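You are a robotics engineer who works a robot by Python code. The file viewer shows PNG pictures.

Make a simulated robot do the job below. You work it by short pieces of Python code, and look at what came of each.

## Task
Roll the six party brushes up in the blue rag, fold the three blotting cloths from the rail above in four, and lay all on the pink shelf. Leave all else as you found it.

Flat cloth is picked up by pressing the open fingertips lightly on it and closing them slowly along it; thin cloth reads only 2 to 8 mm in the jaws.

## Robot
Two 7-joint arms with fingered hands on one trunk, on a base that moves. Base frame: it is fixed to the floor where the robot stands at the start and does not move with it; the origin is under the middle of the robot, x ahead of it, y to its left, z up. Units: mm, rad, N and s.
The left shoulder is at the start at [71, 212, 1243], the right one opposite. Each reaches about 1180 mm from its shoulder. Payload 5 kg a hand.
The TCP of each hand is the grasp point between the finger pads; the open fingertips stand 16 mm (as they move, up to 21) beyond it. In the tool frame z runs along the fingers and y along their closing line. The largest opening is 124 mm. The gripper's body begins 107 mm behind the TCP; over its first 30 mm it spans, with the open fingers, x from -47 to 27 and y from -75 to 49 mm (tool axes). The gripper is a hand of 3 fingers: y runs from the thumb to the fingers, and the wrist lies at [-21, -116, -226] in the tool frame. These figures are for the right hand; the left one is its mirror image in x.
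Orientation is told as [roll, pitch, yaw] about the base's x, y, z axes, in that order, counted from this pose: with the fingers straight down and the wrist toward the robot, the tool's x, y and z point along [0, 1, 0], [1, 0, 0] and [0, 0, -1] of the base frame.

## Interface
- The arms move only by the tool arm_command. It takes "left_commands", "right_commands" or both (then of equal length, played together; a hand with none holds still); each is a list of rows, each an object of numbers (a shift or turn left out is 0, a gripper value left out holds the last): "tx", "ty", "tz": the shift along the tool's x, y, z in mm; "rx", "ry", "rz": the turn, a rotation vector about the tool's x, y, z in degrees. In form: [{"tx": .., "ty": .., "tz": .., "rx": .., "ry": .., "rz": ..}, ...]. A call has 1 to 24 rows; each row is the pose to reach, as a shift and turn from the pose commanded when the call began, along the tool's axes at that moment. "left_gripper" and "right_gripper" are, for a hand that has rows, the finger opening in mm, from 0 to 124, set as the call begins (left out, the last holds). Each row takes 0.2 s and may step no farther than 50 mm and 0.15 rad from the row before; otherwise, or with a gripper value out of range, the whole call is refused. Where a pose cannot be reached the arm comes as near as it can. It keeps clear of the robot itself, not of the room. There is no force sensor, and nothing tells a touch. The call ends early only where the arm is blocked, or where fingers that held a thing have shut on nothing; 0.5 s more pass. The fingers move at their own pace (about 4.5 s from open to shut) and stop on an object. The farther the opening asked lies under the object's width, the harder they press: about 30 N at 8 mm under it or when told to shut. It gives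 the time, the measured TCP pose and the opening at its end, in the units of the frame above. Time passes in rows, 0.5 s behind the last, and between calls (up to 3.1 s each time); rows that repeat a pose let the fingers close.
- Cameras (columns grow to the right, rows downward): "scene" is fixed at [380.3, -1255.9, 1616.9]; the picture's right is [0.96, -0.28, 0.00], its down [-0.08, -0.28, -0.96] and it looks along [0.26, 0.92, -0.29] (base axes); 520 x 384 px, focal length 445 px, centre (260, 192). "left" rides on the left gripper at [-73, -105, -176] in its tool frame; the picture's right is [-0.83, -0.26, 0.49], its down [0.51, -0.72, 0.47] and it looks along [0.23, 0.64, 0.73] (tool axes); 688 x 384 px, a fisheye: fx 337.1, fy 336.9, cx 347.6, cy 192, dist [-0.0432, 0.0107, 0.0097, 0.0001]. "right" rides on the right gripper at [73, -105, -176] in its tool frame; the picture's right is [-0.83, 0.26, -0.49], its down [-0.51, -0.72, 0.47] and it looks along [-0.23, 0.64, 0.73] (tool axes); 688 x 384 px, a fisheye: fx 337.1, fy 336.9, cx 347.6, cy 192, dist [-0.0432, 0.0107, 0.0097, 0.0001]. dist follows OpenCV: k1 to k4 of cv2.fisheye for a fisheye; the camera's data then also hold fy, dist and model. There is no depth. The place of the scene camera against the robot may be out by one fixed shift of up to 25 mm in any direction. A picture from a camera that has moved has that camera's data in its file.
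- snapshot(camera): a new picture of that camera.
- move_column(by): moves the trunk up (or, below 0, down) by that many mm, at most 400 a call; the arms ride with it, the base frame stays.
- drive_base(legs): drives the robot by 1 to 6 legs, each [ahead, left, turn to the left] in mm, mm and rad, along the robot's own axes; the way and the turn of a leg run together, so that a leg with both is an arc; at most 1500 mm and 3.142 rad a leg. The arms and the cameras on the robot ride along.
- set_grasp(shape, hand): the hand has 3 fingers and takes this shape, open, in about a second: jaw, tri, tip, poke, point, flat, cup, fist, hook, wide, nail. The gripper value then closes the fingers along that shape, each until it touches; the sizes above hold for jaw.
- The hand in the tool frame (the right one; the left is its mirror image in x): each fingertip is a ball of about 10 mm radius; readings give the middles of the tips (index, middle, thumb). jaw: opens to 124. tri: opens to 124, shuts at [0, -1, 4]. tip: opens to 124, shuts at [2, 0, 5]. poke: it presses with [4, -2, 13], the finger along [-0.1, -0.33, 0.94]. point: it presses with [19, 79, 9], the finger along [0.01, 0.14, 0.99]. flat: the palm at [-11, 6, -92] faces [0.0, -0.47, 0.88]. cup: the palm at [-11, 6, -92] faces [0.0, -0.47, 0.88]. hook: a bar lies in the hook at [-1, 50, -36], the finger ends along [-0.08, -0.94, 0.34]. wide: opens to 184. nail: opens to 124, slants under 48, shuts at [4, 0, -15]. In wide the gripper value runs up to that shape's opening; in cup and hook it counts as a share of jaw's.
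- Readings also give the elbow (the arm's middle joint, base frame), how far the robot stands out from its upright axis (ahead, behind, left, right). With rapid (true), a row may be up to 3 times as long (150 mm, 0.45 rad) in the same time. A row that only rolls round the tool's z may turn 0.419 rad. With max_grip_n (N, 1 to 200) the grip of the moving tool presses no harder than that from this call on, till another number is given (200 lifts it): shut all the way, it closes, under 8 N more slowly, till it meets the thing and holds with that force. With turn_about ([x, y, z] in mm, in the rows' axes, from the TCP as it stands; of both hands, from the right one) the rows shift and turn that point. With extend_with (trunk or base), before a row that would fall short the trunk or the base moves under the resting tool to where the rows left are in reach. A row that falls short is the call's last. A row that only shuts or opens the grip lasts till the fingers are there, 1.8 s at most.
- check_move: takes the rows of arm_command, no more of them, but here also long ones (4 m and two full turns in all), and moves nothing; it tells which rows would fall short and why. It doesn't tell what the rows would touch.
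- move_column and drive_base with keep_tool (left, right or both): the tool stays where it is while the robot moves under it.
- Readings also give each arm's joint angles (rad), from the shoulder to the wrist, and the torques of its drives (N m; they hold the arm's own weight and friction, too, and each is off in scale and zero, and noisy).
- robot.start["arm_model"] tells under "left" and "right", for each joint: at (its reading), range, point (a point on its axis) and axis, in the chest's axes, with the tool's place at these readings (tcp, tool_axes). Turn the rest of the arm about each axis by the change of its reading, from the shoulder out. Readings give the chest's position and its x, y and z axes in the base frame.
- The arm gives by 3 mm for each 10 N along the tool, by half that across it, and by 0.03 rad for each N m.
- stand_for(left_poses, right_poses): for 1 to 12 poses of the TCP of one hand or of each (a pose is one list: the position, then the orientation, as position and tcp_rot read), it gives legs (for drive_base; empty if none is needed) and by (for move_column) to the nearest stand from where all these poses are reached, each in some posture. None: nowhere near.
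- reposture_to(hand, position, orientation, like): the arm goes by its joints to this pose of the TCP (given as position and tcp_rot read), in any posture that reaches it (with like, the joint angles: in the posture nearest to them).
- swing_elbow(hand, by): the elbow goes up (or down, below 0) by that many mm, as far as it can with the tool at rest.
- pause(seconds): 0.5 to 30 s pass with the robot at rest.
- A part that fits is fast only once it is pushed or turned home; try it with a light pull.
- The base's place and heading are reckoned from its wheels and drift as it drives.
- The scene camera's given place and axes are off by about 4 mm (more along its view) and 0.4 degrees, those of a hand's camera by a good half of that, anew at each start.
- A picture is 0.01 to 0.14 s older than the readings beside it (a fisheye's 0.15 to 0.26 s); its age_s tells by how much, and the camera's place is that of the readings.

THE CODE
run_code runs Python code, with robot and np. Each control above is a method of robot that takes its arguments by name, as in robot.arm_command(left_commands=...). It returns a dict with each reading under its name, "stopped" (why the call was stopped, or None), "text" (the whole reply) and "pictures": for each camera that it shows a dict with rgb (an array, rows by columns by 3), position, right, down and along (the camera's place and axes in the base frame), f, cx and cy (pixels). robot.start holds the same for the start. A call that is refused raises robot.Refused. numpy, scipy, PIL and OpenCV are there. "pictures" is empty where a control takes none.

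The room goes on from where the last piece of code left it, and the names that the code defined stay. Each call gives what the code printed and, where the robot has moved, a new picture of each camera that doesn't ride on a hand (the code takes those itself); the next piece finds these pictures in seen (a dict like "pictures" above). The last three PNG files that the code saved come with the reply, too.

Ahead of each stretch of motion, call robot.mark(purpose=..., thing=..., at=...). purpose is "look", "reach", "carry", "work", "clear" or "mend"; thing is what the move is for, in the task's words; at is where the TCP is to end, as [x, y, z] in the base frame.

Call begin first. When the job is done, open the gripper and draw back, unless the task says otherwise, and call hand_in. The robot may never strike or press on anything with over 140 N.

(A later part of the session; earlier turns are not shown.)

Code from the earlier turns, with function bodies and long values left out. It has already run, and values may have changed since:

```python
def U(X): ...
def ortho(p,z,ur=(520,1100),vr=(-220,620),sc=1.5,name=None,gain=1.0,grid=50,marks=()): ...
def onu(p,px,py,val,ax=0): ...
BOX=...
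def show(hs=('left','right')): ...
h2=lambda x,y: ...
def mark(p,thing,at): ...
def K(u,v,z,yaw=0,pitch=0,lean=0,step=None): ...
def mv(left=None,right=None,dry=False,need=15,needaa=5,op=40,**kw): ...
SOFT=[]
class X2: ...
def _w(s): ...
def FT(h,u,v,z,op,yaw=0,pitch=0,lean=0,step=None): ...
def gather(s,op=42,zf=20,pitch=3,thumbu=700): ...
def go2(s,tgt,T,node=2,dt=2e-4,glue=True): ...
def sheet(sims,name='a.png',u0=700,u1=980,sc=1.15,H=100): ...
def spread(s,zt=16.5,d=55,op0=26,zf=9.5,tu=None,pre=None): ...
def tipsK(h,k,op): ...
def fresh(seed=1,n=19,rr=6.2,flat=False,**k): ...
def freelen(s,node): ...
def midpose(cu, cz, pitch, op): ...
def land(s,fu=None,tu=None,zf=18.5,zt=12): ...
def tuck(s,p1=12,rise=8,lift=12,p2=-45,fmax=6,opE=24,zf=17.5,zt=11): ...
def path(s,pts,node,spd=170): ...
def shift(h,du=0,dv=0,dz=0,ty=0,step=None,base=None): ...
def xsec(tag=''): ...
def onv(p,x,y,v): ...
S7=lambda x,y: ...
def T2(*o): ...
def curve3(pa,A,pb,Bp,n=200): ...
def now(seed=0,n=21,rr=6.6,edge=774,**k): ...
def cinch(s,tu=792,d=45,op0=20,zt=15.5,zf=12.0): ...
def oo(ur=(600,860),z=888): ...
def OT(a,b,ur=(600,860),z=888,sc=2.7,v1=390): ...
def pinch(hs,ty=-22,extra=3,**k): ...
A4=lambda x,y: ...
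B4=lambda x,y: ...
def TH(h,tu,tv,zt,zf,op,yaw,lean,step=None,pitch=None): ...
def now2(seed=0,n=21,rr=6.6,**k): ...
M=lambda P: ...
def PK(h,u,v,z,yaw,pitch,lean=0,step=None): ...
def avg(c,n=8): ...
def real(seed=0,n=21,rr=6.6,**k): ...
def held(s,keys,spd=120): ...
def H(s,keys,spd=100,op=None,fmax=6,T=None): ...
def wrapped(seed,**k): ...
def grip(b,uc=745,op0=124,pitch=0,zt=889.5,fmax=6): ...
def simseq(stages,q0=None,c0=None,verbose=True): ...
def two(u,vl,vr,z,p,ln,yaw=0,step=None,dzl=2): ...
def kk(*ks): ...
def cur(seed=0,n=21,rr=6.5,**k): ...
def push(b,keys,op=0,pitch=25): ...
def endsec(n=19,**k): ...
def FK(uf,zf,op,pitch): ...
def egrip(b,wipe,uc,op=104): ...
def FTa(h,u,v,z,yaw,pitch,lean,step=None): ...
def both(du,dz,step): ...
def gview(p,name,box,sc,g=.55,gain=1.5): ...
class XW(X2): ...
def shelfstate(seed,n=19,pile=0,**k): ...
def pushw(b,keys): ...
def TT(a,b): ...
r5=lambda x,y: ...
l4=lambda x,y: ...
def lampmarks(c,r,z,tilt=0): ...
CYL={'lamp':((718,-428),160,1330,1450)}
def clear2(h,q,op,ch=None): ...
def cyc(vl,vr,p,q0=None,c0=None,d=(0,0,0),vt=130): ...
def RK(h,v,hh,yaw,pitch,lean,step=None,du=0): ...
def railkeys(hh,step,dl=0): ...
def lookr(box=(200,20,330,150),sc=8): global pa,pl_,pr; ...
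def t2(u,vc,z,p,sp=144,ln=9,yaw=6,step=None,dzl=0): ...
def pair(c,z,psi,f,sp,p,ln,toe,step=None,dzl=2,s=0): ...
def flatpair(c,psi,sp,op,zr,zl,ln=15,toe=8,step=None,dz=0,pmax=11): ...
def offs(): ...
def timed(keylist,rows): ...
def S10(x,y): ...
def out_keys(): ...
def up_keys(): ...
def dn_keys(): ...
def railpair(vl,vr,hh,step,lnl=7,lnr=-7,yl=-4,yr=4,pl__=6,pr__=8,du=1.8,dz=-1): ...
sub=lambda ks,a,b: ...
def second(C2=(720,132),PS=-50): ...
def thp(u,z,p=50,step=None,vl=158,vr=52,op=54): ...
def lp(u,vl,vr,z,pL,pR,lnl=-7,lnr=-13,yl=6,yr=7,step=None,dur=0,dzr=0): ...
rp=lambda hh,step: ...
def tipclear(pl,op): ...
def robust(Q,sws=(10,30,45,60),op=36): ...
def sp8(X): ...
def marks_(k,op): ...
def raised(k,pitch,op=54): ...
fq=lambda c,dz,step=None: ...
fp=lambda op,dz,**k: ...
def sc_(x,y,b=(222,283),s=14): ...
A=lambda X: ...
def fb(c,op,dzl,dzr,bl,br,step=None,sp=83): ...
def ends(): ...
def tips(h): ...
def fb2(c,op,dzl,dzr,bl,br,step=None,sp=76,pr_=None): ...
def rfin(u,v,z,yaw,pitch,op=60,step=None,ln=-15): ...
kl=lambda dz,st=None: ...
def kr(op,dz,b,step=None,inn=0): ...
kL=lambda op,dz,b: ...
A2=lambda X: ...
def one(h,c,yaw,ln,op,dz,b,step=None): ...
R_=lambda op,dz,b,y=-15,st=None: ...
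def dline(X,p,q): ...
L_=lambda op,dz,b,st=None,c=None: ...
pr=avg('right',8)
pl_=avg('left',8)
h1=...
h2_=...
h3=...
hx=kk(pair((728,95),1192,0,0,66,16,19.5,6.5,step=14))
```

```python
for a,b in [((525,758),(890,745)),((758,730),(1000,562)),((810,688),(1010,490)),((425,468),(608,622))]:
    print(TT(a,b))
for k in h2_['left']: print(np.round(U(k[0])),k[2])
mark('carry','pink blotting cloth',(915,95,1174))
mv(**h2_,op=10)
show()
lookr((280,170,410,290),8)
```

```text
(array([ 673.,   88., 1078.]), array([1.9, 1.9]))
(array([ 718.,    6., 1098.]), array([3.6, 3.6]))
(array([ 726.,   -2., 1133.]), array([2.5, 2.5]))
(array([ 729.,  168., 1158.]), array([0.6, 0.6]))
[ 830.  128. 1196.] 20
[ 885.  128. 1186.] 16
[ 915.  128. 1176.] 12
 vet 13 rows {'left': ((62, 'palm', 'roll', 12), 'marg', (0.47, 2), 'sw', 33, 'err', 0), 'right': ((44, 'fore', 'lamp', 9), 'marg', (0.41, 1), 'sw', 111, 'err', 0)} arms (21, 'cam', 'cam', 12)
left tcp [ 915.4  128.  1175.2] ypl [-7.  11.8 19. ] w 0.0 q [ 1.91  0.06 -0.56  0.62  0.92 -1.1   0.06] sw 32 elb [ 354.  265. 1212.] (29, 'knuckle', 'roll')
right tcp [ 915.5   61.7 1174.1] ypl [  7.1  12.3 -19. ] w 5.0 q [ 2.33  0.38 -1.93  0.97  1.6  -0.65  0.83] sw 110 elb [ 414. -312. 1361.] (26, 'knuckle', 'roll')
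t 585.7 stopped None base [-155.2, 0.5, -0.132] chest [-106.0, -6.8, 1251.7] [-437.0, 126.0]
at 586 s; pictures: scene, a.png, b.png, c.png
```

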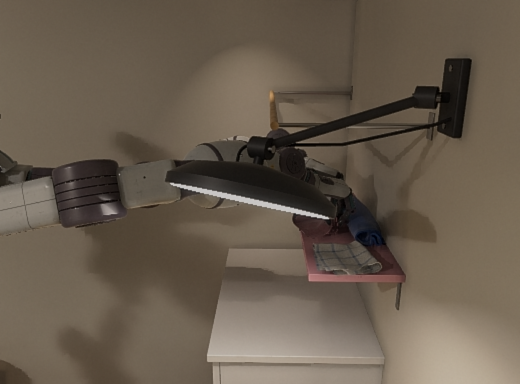

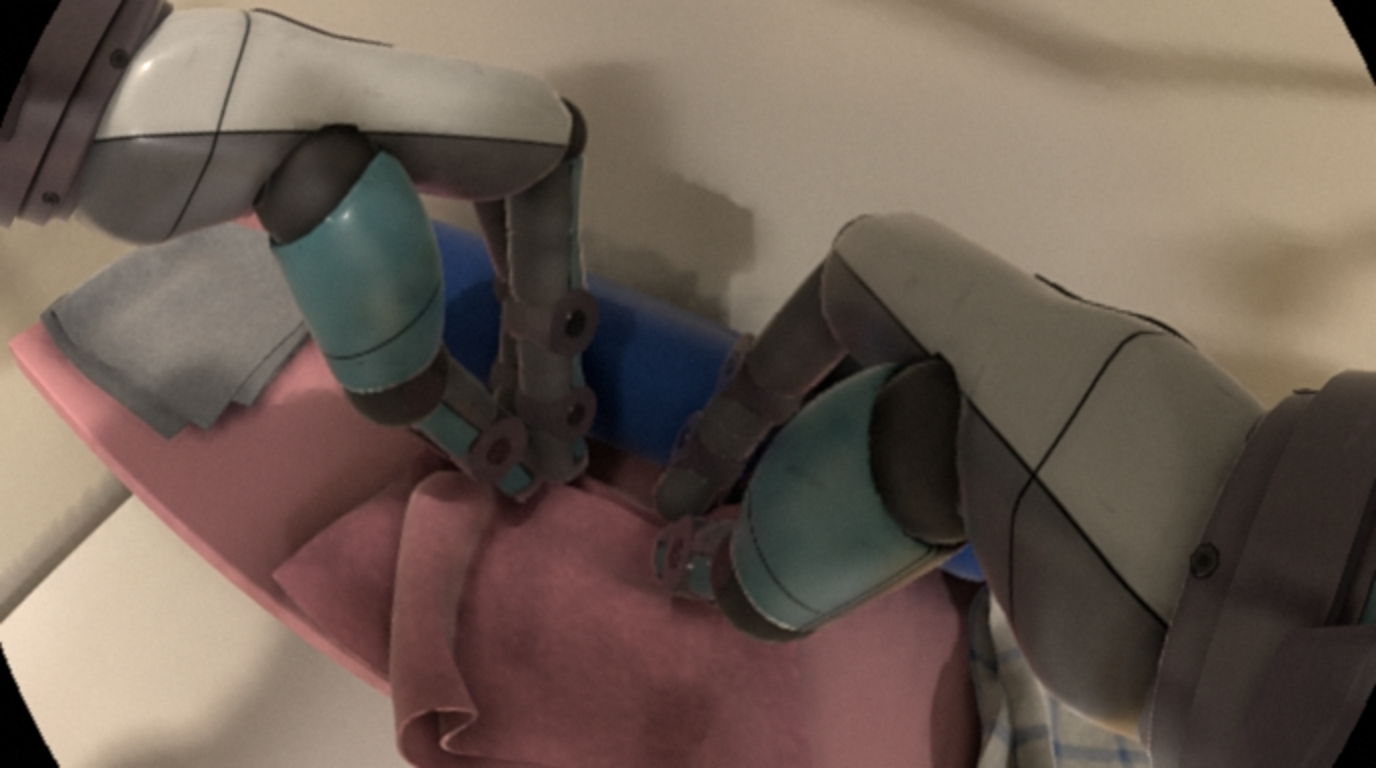

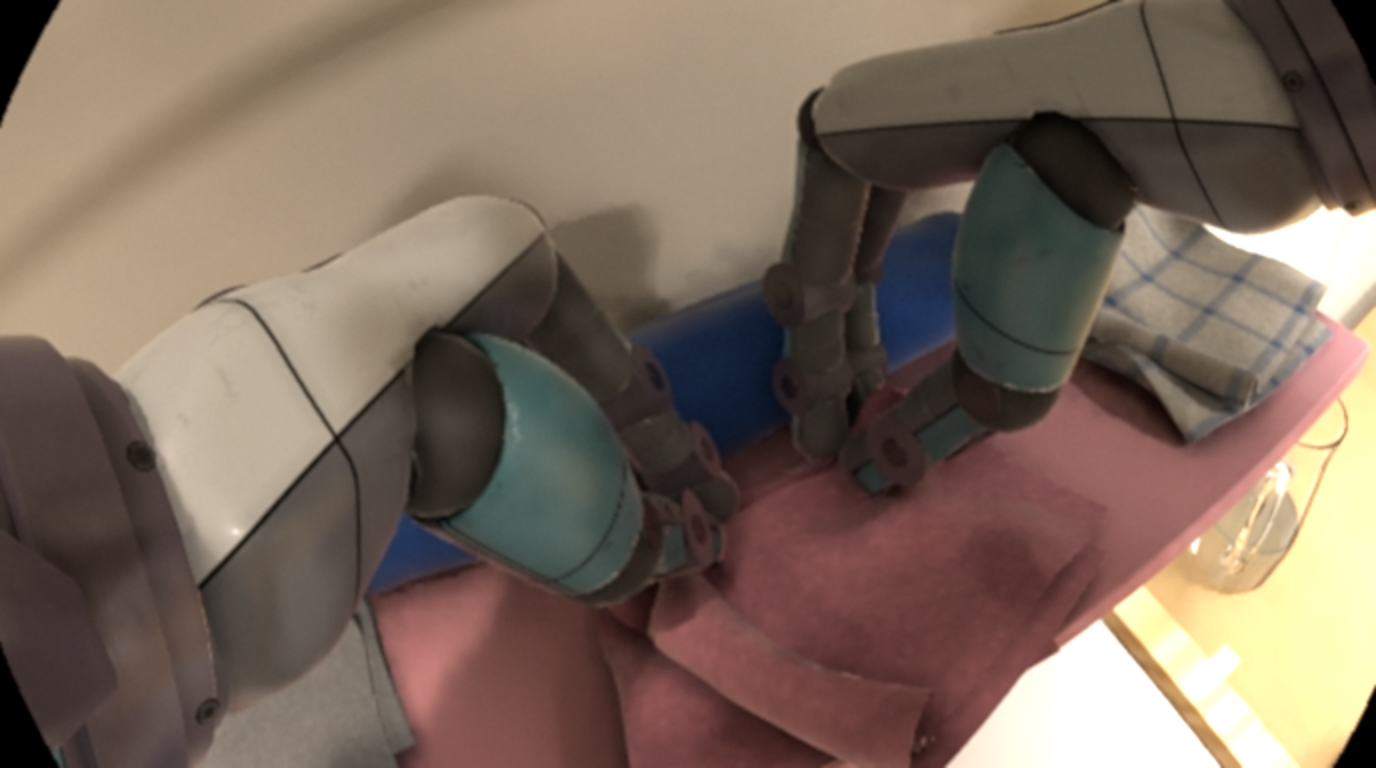

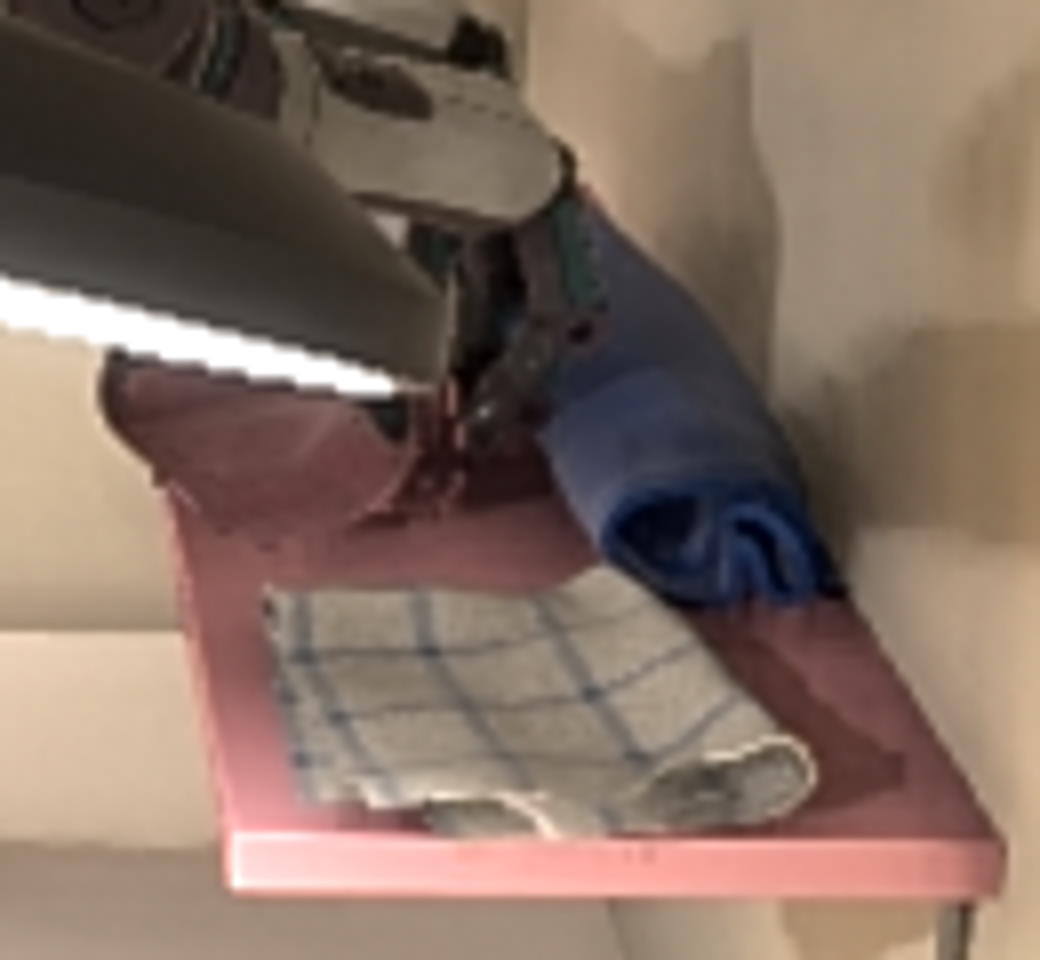

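```python
from PIL import Image
a=ortho(pr,1148,ur=(770,1040),vr=(-80,260),sc=3.5,name='a.png',gain=1.6,grid=25)
b=ortho(pl_,1148,ur=(770,1040),vr=(-80,260),sc=3.5,name='b.png',gain=1.6,grid=25)
for A,B in [((470,715),(928,690)),((410,718),(912,745)),((430,478),(652,625))]:
    print(TT(A,B))
print(onu(pr,*h2(275,574),1146,2))
```

```text
(array([ 826.,   92., 1173.]), array([0.5, 0.5]))
(array([ 815.,  103., 1176.]), array([0.4, 0.4]))
(array([ 895.,  152., 1159.]), array([1.7, 1.7]))
[ 837.2  179.9 1146. ]
at 586 s; pictures: a.png, b.png
```

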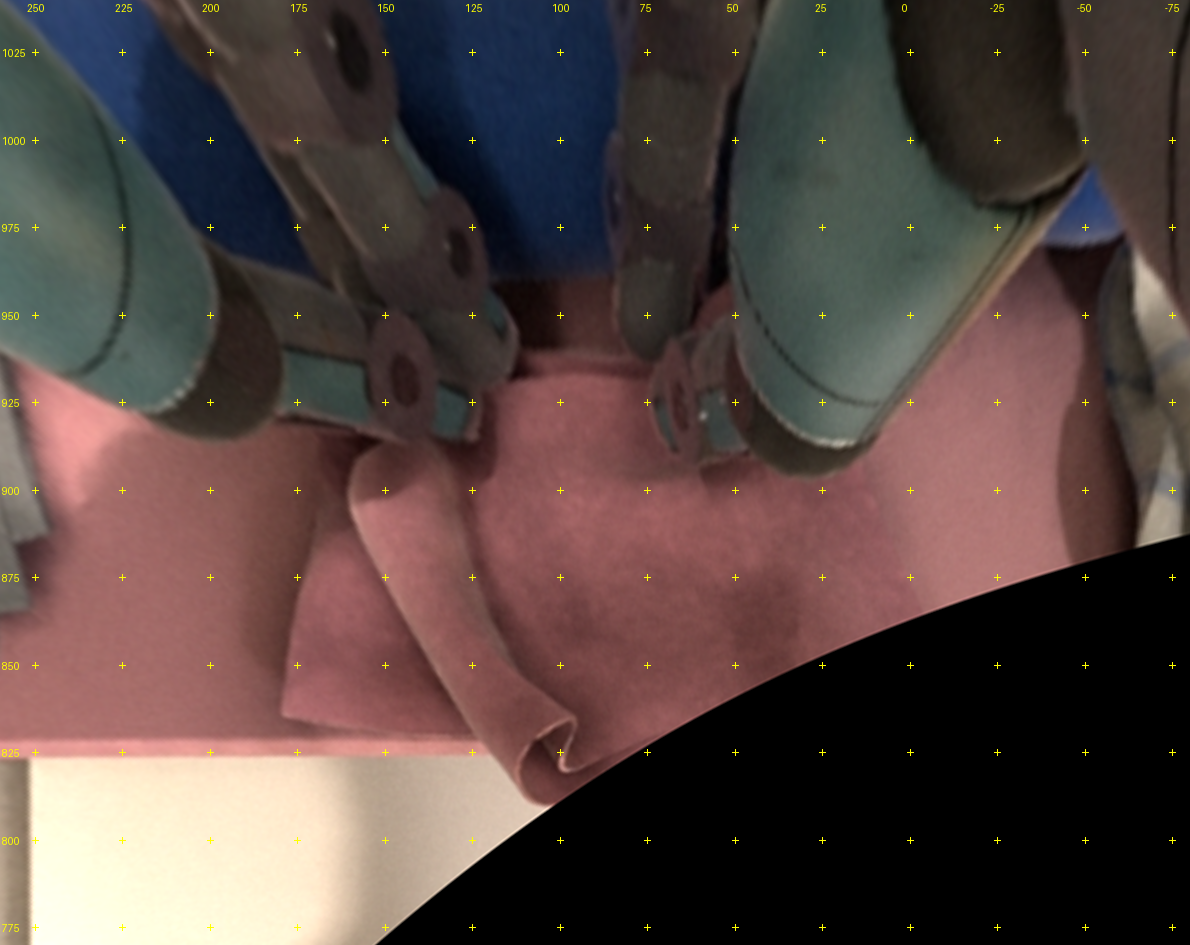

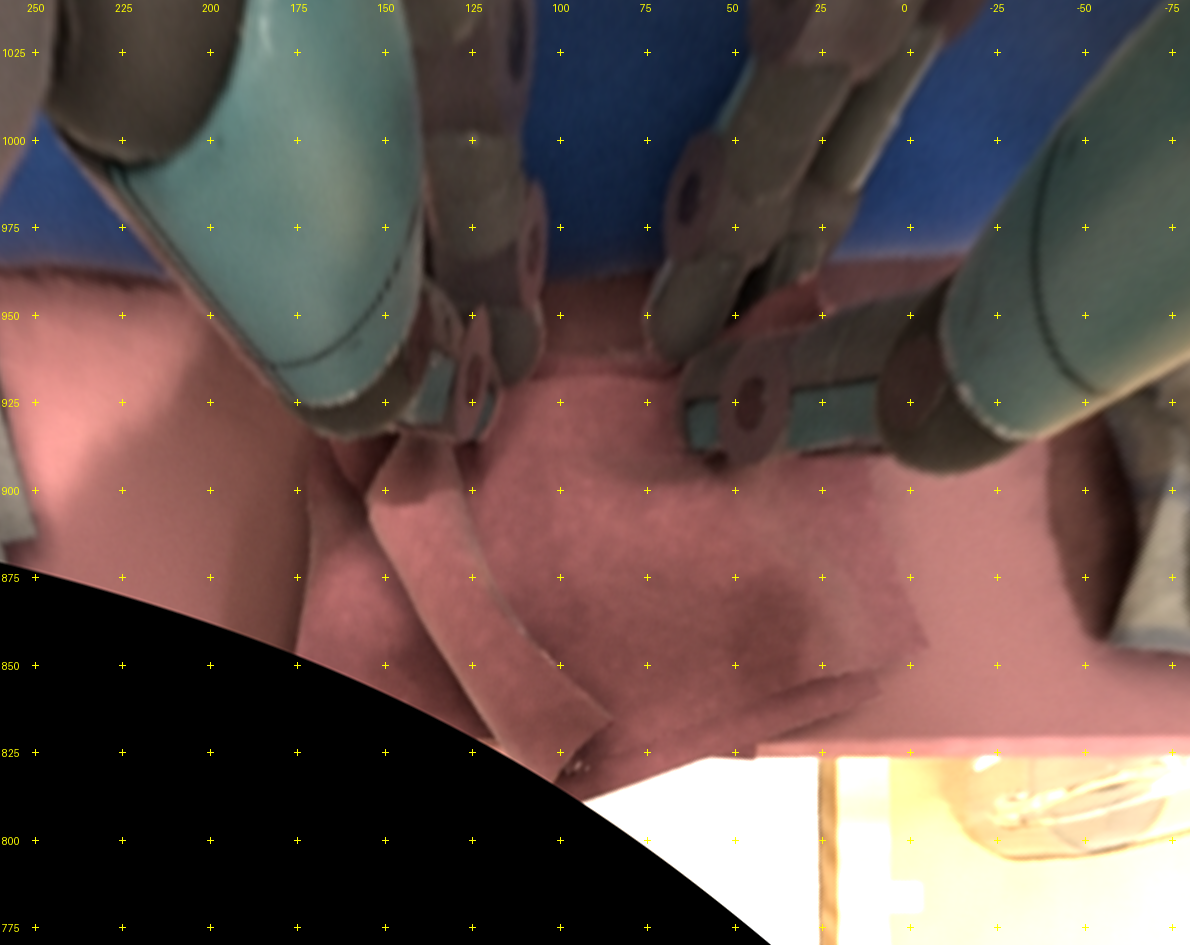

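```python
for k in h3['left']: print(np.round(U(k[0])),k[2])
j1=kk(pair((931,95),1172,0,0,66,24,18.5,7.3,step=8))
j2=kk(pair((934,95),1183,0,0,66,27,18.2,7.4,step=2.6),pair((932,95),1212,0,0,68,32,17.5,7.7,step=9),pair((840,95),1236,0,0,80,42,16,8,step=25))
mv(**j1,op=10,dry=True);
```

```text
[ 921.  128. 1186.] 2.6
[ 924.  128. 1214.] 9
[ 850.  135. 1234.] 26
 vet 4 rows {'left': ((53, 'thumb', 'shelf', 3), 'marg', (0.48, 2), 'sw', 31, 'err', 0), 'right': ((42, 'fore', 'lamp', 3), 'marg', (0.53, 3), 'sw', 115, 'err', 0)} arms (22, 'cam', 'cam', 0)
 check: every row is in reach
left fingertips at the last pose, as now bent (base frame): [[927.0, -163.0, 1173.0], [942.0, -144.0, 1166.0], [924.0, -150.0, 1167.0]]
right fingertips at the last pose, as now bent (base frame): [[918.0, -209.0, 1174.0], [919.0, -231.0, 1168.0], [901.0, -213.0, 1166.0]]
at 586 s; pictures: scene
```

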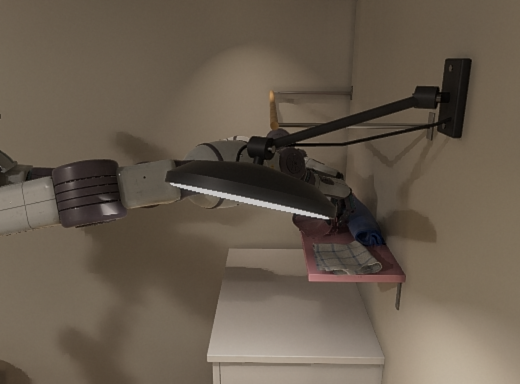

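```python
mark('carry','pink blotting cloth',(931,95,1172))
mv(**j1,op=10)
show()
lookr((280,170,410,290),8)
```

```text
vet 4 rows {'left': ((53, 'thumb', 'shelf', 3), 'marg', (0.48, 2), 'sw', 31, 'err', 0), 'right': ((42, 'fore', 'lamp', 3), 'marg', (0.53, 3), 'sw', 115, 'err', 0)} arms (22, 'cam', 'cam', 0)
left tcp [ 931.2  128.1 1175. ] ypl [-7.1 23.7 18.5] w 0.0 q [ 1.8   0.1  -0.53  0.78  0.9  -0.93  0.03] sw 31 elb [ 344.  284. 1161.] (29, 'knuckle', 'roll')
right tcp [ 931.4   61.6 1172.5] ypl [  7.3  23.7 -18.4] w 5.0 q [ 2.36  0.4  -2.05  1.08  1.26 -0.44  1.17] sw 115 elb [ 410. -325. 1368.] (26, 'knuckle', 'roll')
t 587.0 stopped None base [-155.2, 0.5, -0.132] chest [-106.2, -7.1, 1251.9] [-437.0, 126.0]
at 587 s; pictures: scene, a.png, b.png, c.png
```

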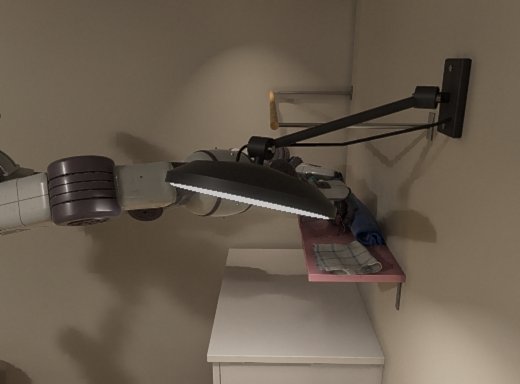

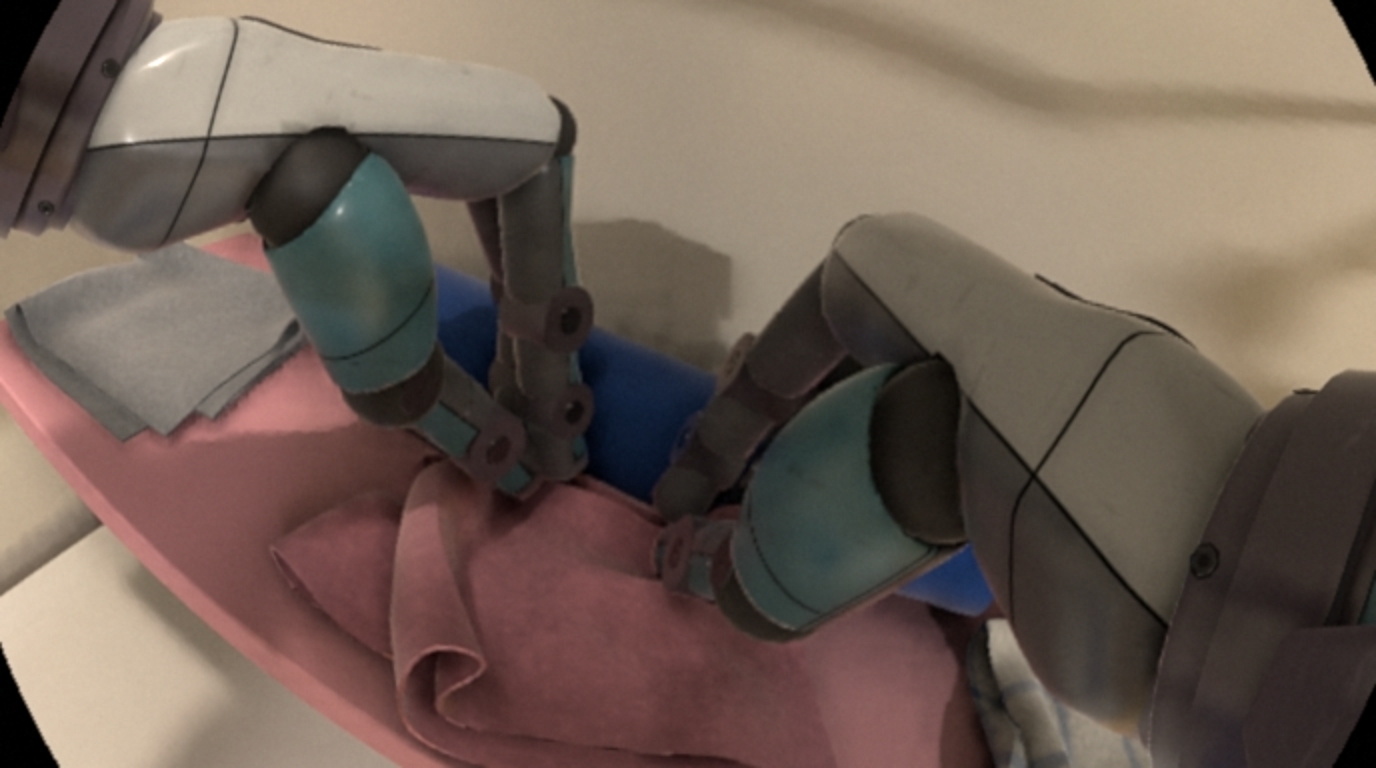

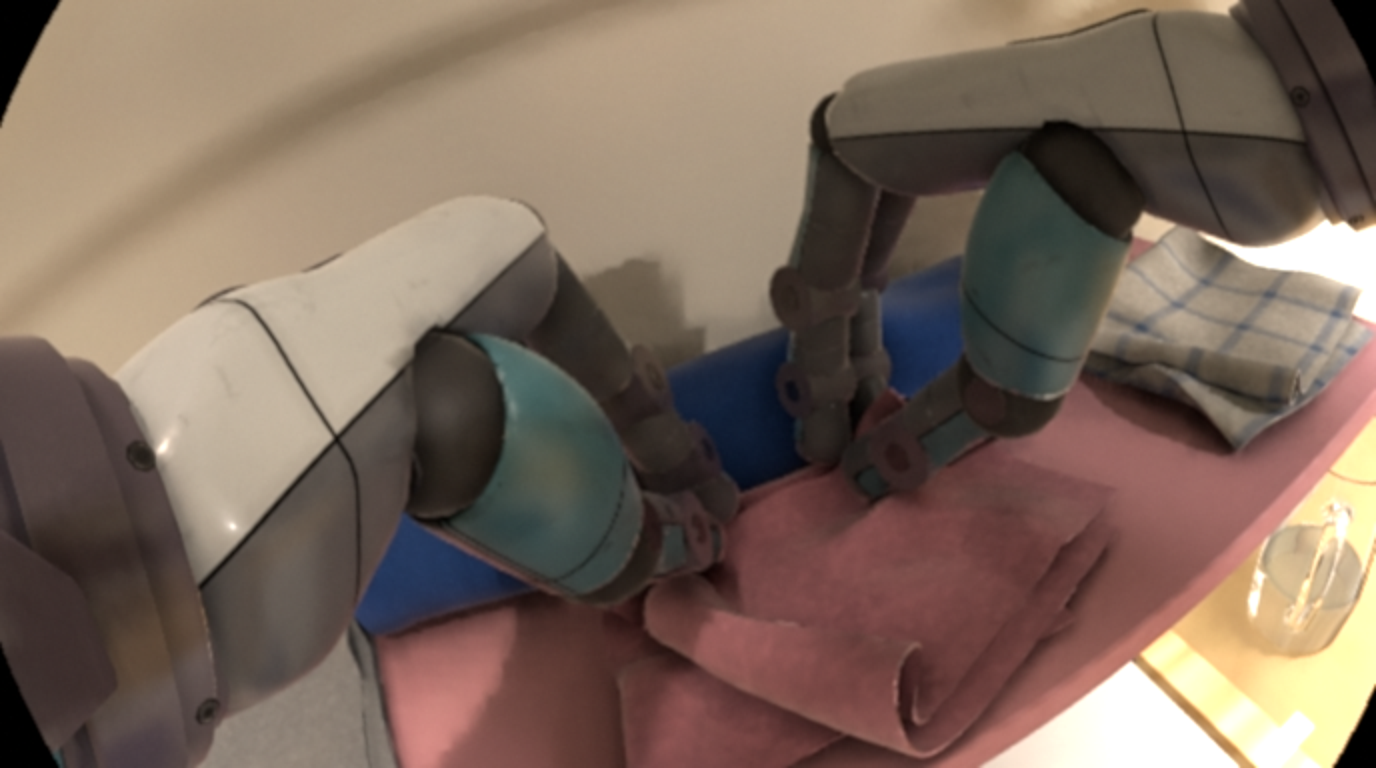

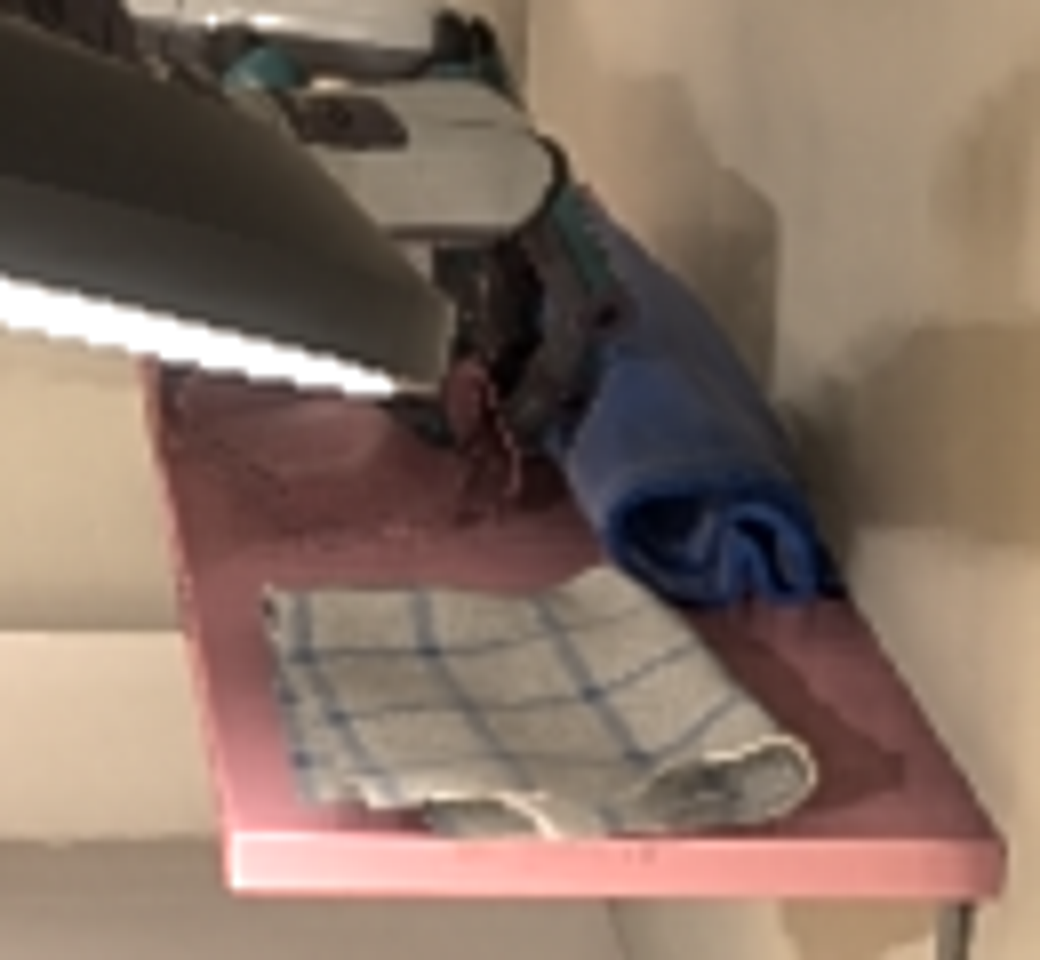

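```python
mark('clear','pink blotting cloth',(840,95,1236))
mv(**j2,op=32,lg=32,rg=32,smooth=1)
show()
lookr((280,170,410,290),8)
```

```text
vet 13 rows {'left': ((51, 'thumb', 'shelf', 0), 'marg', (0.51, 2), 'sw', 32, 'err', 0), 'right': ((39, 'fore', 'lamp', 8), 'marg', (0.52, 3), 'sw', 104, 'err', 0)} arms (28, 'cam', 'cam', 0)
 off right [ 1.7 -0.5 -0.9]
left tcp [ 840.9  135.2 1237.4] ypl [-7.8 41.9 16.3] w 33.9 q [ 1.57  0.29 -0.51  1.4   0.75 -0.85  0.24] sw 33 elb [ 286.  361. 1058.] (105, 'thumb', 'shelf')
right tcp [ 841.7   54.5 1235.1] ypl [  7.8  41.9 -16.2] w 32.7 q [ 2.35  0.62 -1.87  1.57  0.38 -0.69  1.75] sw 104 elb [ 384. -426. 1354.] (103, 'thumb', 'shelf')
t 590.1 stopped None base [-155.2, 0.5, -0.132] chest [-105.1, -7.2, 1250.3] [-437.0, 126.0]
at 590 s; pictures: scene, a.png, b.png, c.png
```

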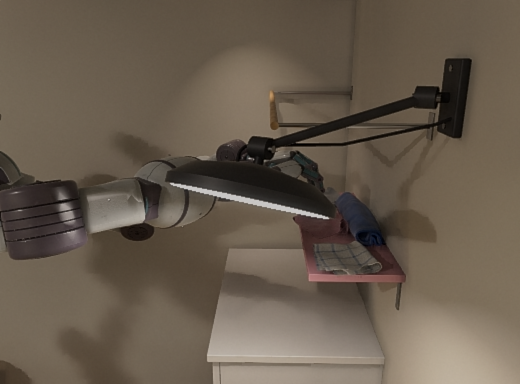

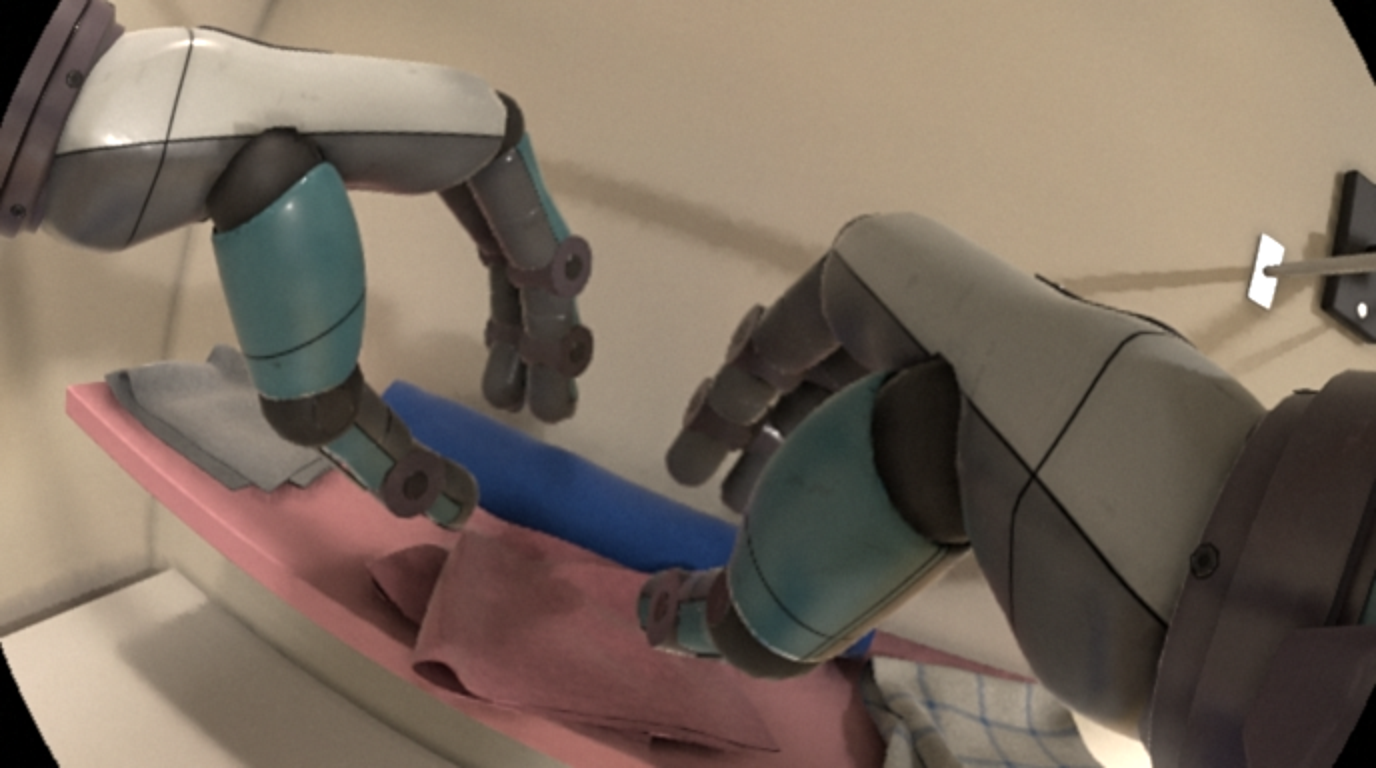

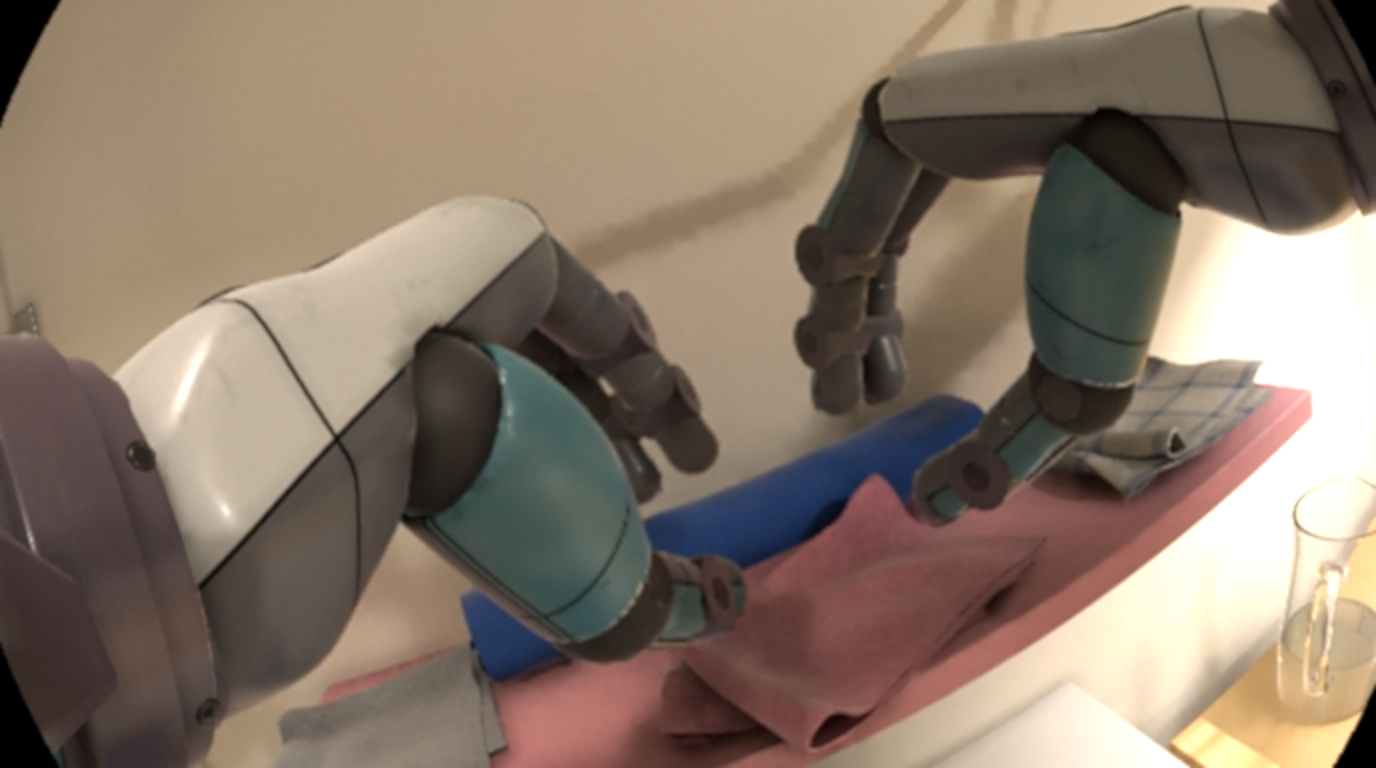

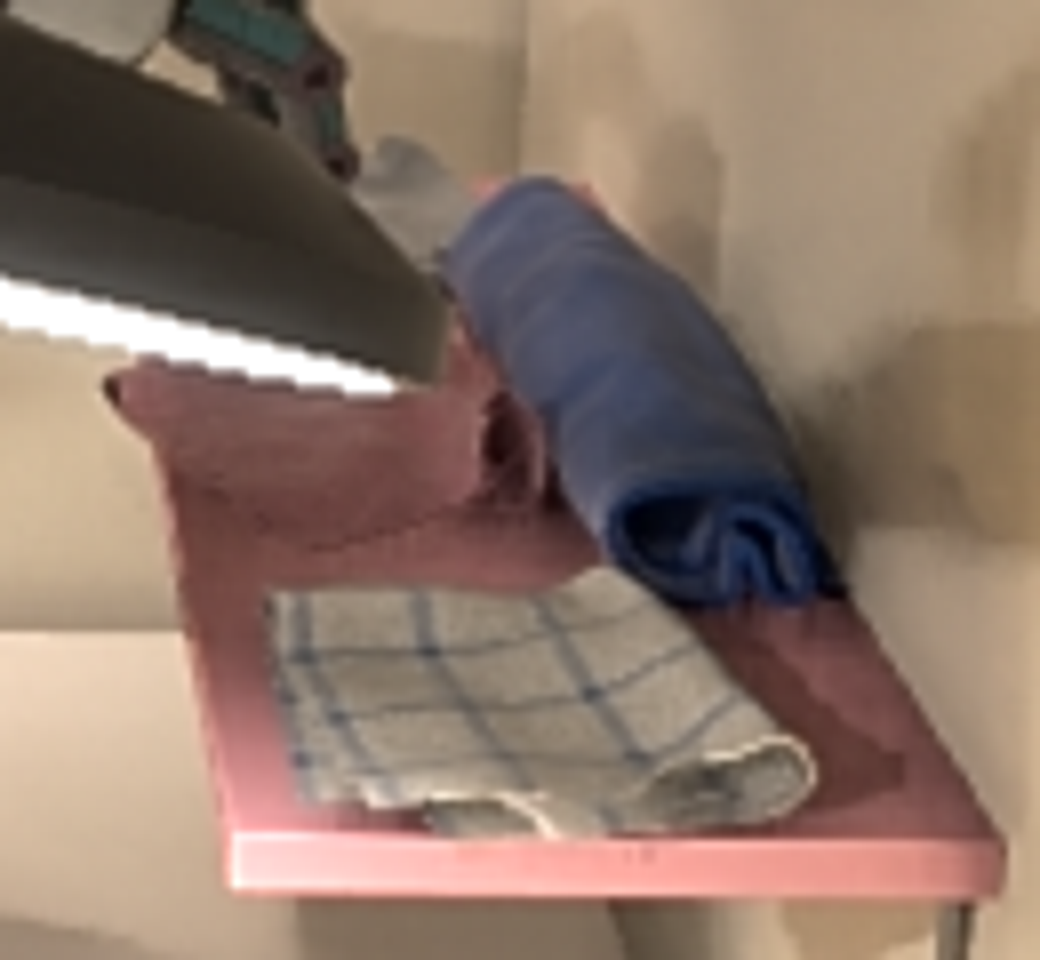

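```python
for n,A,B in [('top fold corner',(413,668),(812,750)),('top loop other',(472,693),(868,712)),('top free',(779,750),(1046,539)),('low fold corner',(367,565),(668,737)),('2nd free',(700,745),(1033,561))]:
    print(n,TT(A,B))
a=ortho(pr,1150,ur=(770,1040),vr=(-80,260),sc=3.5,name='a.png',gain=1.6,grid=25)
b=ortho(pl_,1150,ur=(770,1040),vr=(-80,260),sc=3.5,name='b.png',gain=1.6,grid=25)
```

```text
top fold corner (array([ 815.,  127., 1149.]), array([1.1, 1.1]))
top loop other (array([ 819.,  104., 1150.]), array([0.6, 0.6]))
top free (array([ 867.,  -12., 1147.]), array([1., 1.]))
low fold corner (array([ 847.,  173., 1156.]), array([1.6, 1.6]))
2nd free (array([ 824.,   24., 1170.]), array([0.4, 0.4]))
at 590 s; pictures: a.png, b.png
```

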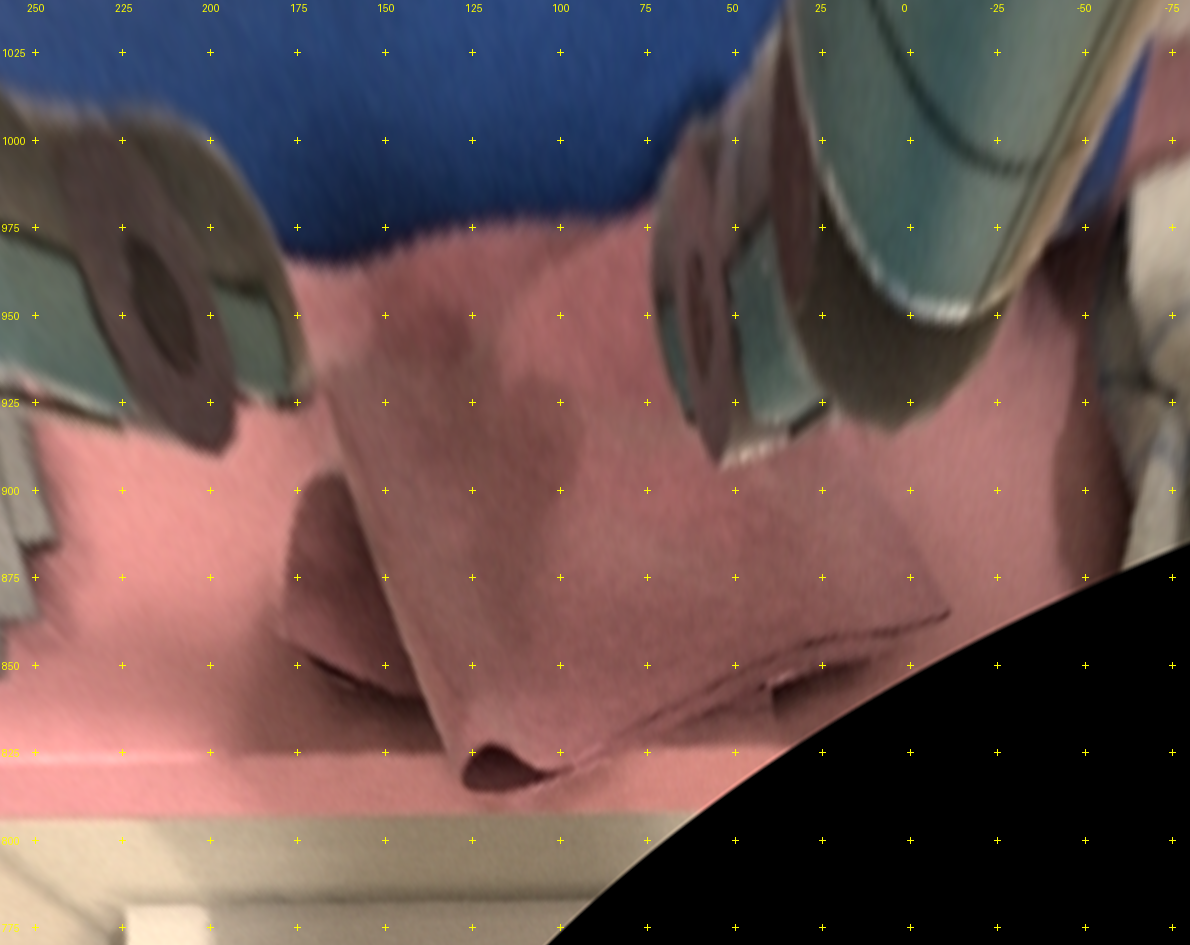

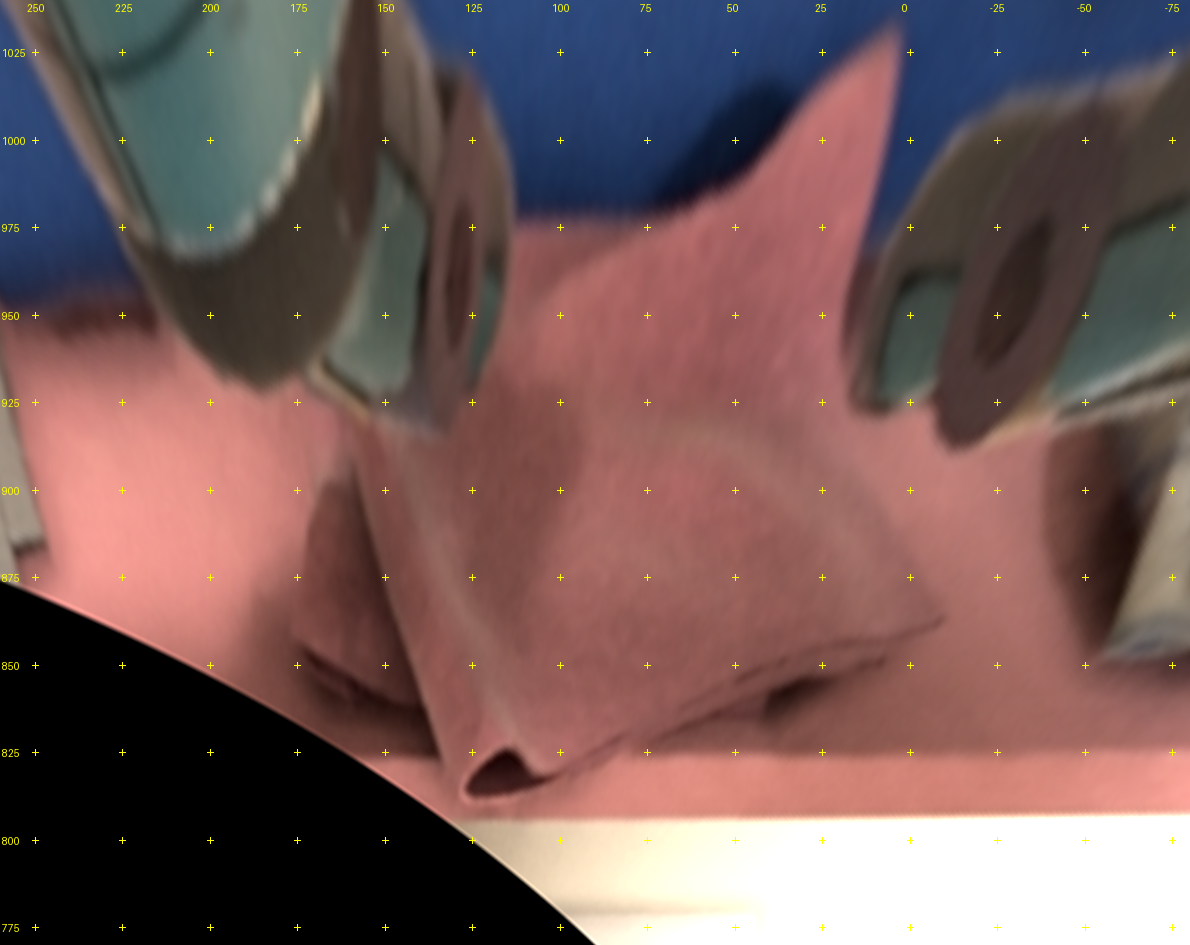

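```python
print(tips('left'))
print(BOX,SOFT,CYL)
```

```text
[[ 859.8  122.  1252.9]
 [ 868.4  145.7 1248.8]
 [ 823.2  136.6 1217.4]]
{'back': ([1037, -2000, 0], [1200, 2000, 2500]), 'leftwall': ([-2000, 586, 0], [2000, 800, 2500]), 'table': ([560, -127, 0], [1037, 533, 877.0]), 'shelf': ([827, -204, 1124], [1037, 414, 1145]), 'rail': ([738, -266, 1467], [758, 586, 1488]), 'brR': ([747, -258, 1470], [1037, -246, 1484]), 'brL': ([747, 564, 1470], [1037, 576, 1484]), 'lamp2': ([680, -430, 1420], [1037, -330, 1560]), 'desk': ([200, -1400, 0], [1000, -205, 745]), 'carafe': ([820, -440, 740], [960, -280, 990]), 'pk1': ([848, -205, 1144], [978, -55, 1172]), 'roll': ([957, -55, 1144], [1036, 270, 1196]), 'high': ([600, 100, 1890], [1037, 420, 1980]), 'pk2': ([855, 246, 1144], [975, 410, 1172])} ['rail', 'pk1', 'roll', 'pk2'] {'lamp': ((718, -428), 160, 1330, 1450)}
at 590 s; pictures: none, as the robot has not moved
```

```python
OP=44
k1={'left':[TH('left',792,124,1200,0,OP,2,10,22,48),TH('left',790,117,1138,0,OP,10,2,22,55),TH('left',813,115,1128,0,OP,10,0,9,55)],
    'right':[K(815,20,1252,12,40,-15,22),K(800,0,1262,16,37,-13,22),K(790,-8,1266,18,35,-12,22)]}
k2={'left':[TH('left',814,115,1150,0,OP,10,0,8,55),TH('left',819,115,1158,0,OP,10,0,6,54),TH('left',827,115,1160,0,OP,10,0,6,52)]}
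k3={'left':[TH('left',827,115,1160,0,0,10,0,3,52)]}
k4={'left':[TH('left',829,121,1174,0,0,6,0,8,52),TH('left',838,140,1178,0,0,-5,0,8,52),TH('left',851,160,1177,0,0,-16,0,8,52)]}
simseq([(k1,OP,(0,0,0)),(k2,OP,(0,0,0)),(k3,5,(0,0,0)),(k4,5,(0,0,0))]);
for k in k1['left']+k2['left']+k3['left']+k4['left']: print(U(k[0]).round())
```

```text
left 10 (55, 'thumb', 'shelf', 9) marg (0.49, 2) sw 25 err 0 [ 1.3   0.09 -0.52  1.58 -0.4  -0.89  0.7 ]
   right 10 (35, 'fore', 'lamp', 4) marg (0.39, 1) sw 109 err 0 [ 2.58  0.75 -2.04  1.67  0.78 -0.51  1.45]
   arms (32, 'cam', 'cam')
   left 7 (56, 'thumb', 'shelf', 0) marg (0.47, 2) sw 25 err 0 [ 1.39  0.07 -0.51  1.52 -0.31 -0.95  0.65]
   arms (72, 'cam', 'thumb')
   left 9 (57, 'thumb', 'shelf', 1) marg (0.47, 2) sw 25 err 0 [ 1.35  0.08 -0.52  1.57 -0.33 -0.96  0.66]
   arms (82, 'cam', 'thumb')
   left 9 (51, 'thumb', 'shelf', 8) marg (0.49, 2) sw 43 err 0 [ 1.51  0.39 -0.66  1.43  0.55 -0.56  0.3 ]
   arms (101, 'cam', 'thumb')
[ 811.  125. 1226.]
[ 806.  120. 1166.]
[ 829.  118. 1156.]
[ 830.  118. 1178.]
[ 835.  118. 1186.]
[ 844.  118. 1187.]
[ 831.  116. 1170.]
[ 833.  121. 1184.]
[ 842.  140. 1188.]
[ 855.  159. 1187.]
at 590 s; pictures: none, as the robot has not moved
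```

```python
k1['right']=[K(815,25,1254,10,40,-15,22),K(798,6,1264,13,38,-13,22),K(785,0,1268,15,36,-12,22)]
mark('reach','pink blotting cloth, top corner',(829,118,1156))
mv(**k1,op=OP,lg=OP)
show();print(tips('left'))
lookr((270,180,370,270),10)
```

```text
vet 10 rows {'left': ((55, 'thumb', 'shelf', 9), 'marg', (0.49, 2), 'sw', 25, 'err', 0), 'right': ((43, 'fore', 'lamp', 3), 'marg', (0.43, 1), 'sw', 107, 'err', 0)} arms (27, 'cam', 'cam', 1)
left tcp [ 829.4  118.  1155.6] ypl [ 9.9 55.1 -0. ] w 43.9 q [ 1.39  0.21 -0.7   1.57 -0.37 -0.95  0.9 ] sw 38 elb [257. 316. 978.] (55, 'thumb', 'shelf')
right tcp [ 785.9   -0.6 1267.3] ypl [ 14.6  36.1 -12.1] w 32.7 q [ 2.53  0.75 -1.98  1.71  0.68 -0.62  1.52] sw 107 elb [ 336. -485. 1406.] (67, 'palm', 'rail')
t 592.7 stopped None base [-155.2, 0.6, -0.132] chest [-105.4, -6.7, 1252.2] [-437.0, 126.0]
[[ 851.8  112.9 1178.2]
 [ 848.1  138.  1178.8]
 [ 812.8  115.2 1127.4]]
at 593 s; pictures: scene, a.png, b.png, c.png
```

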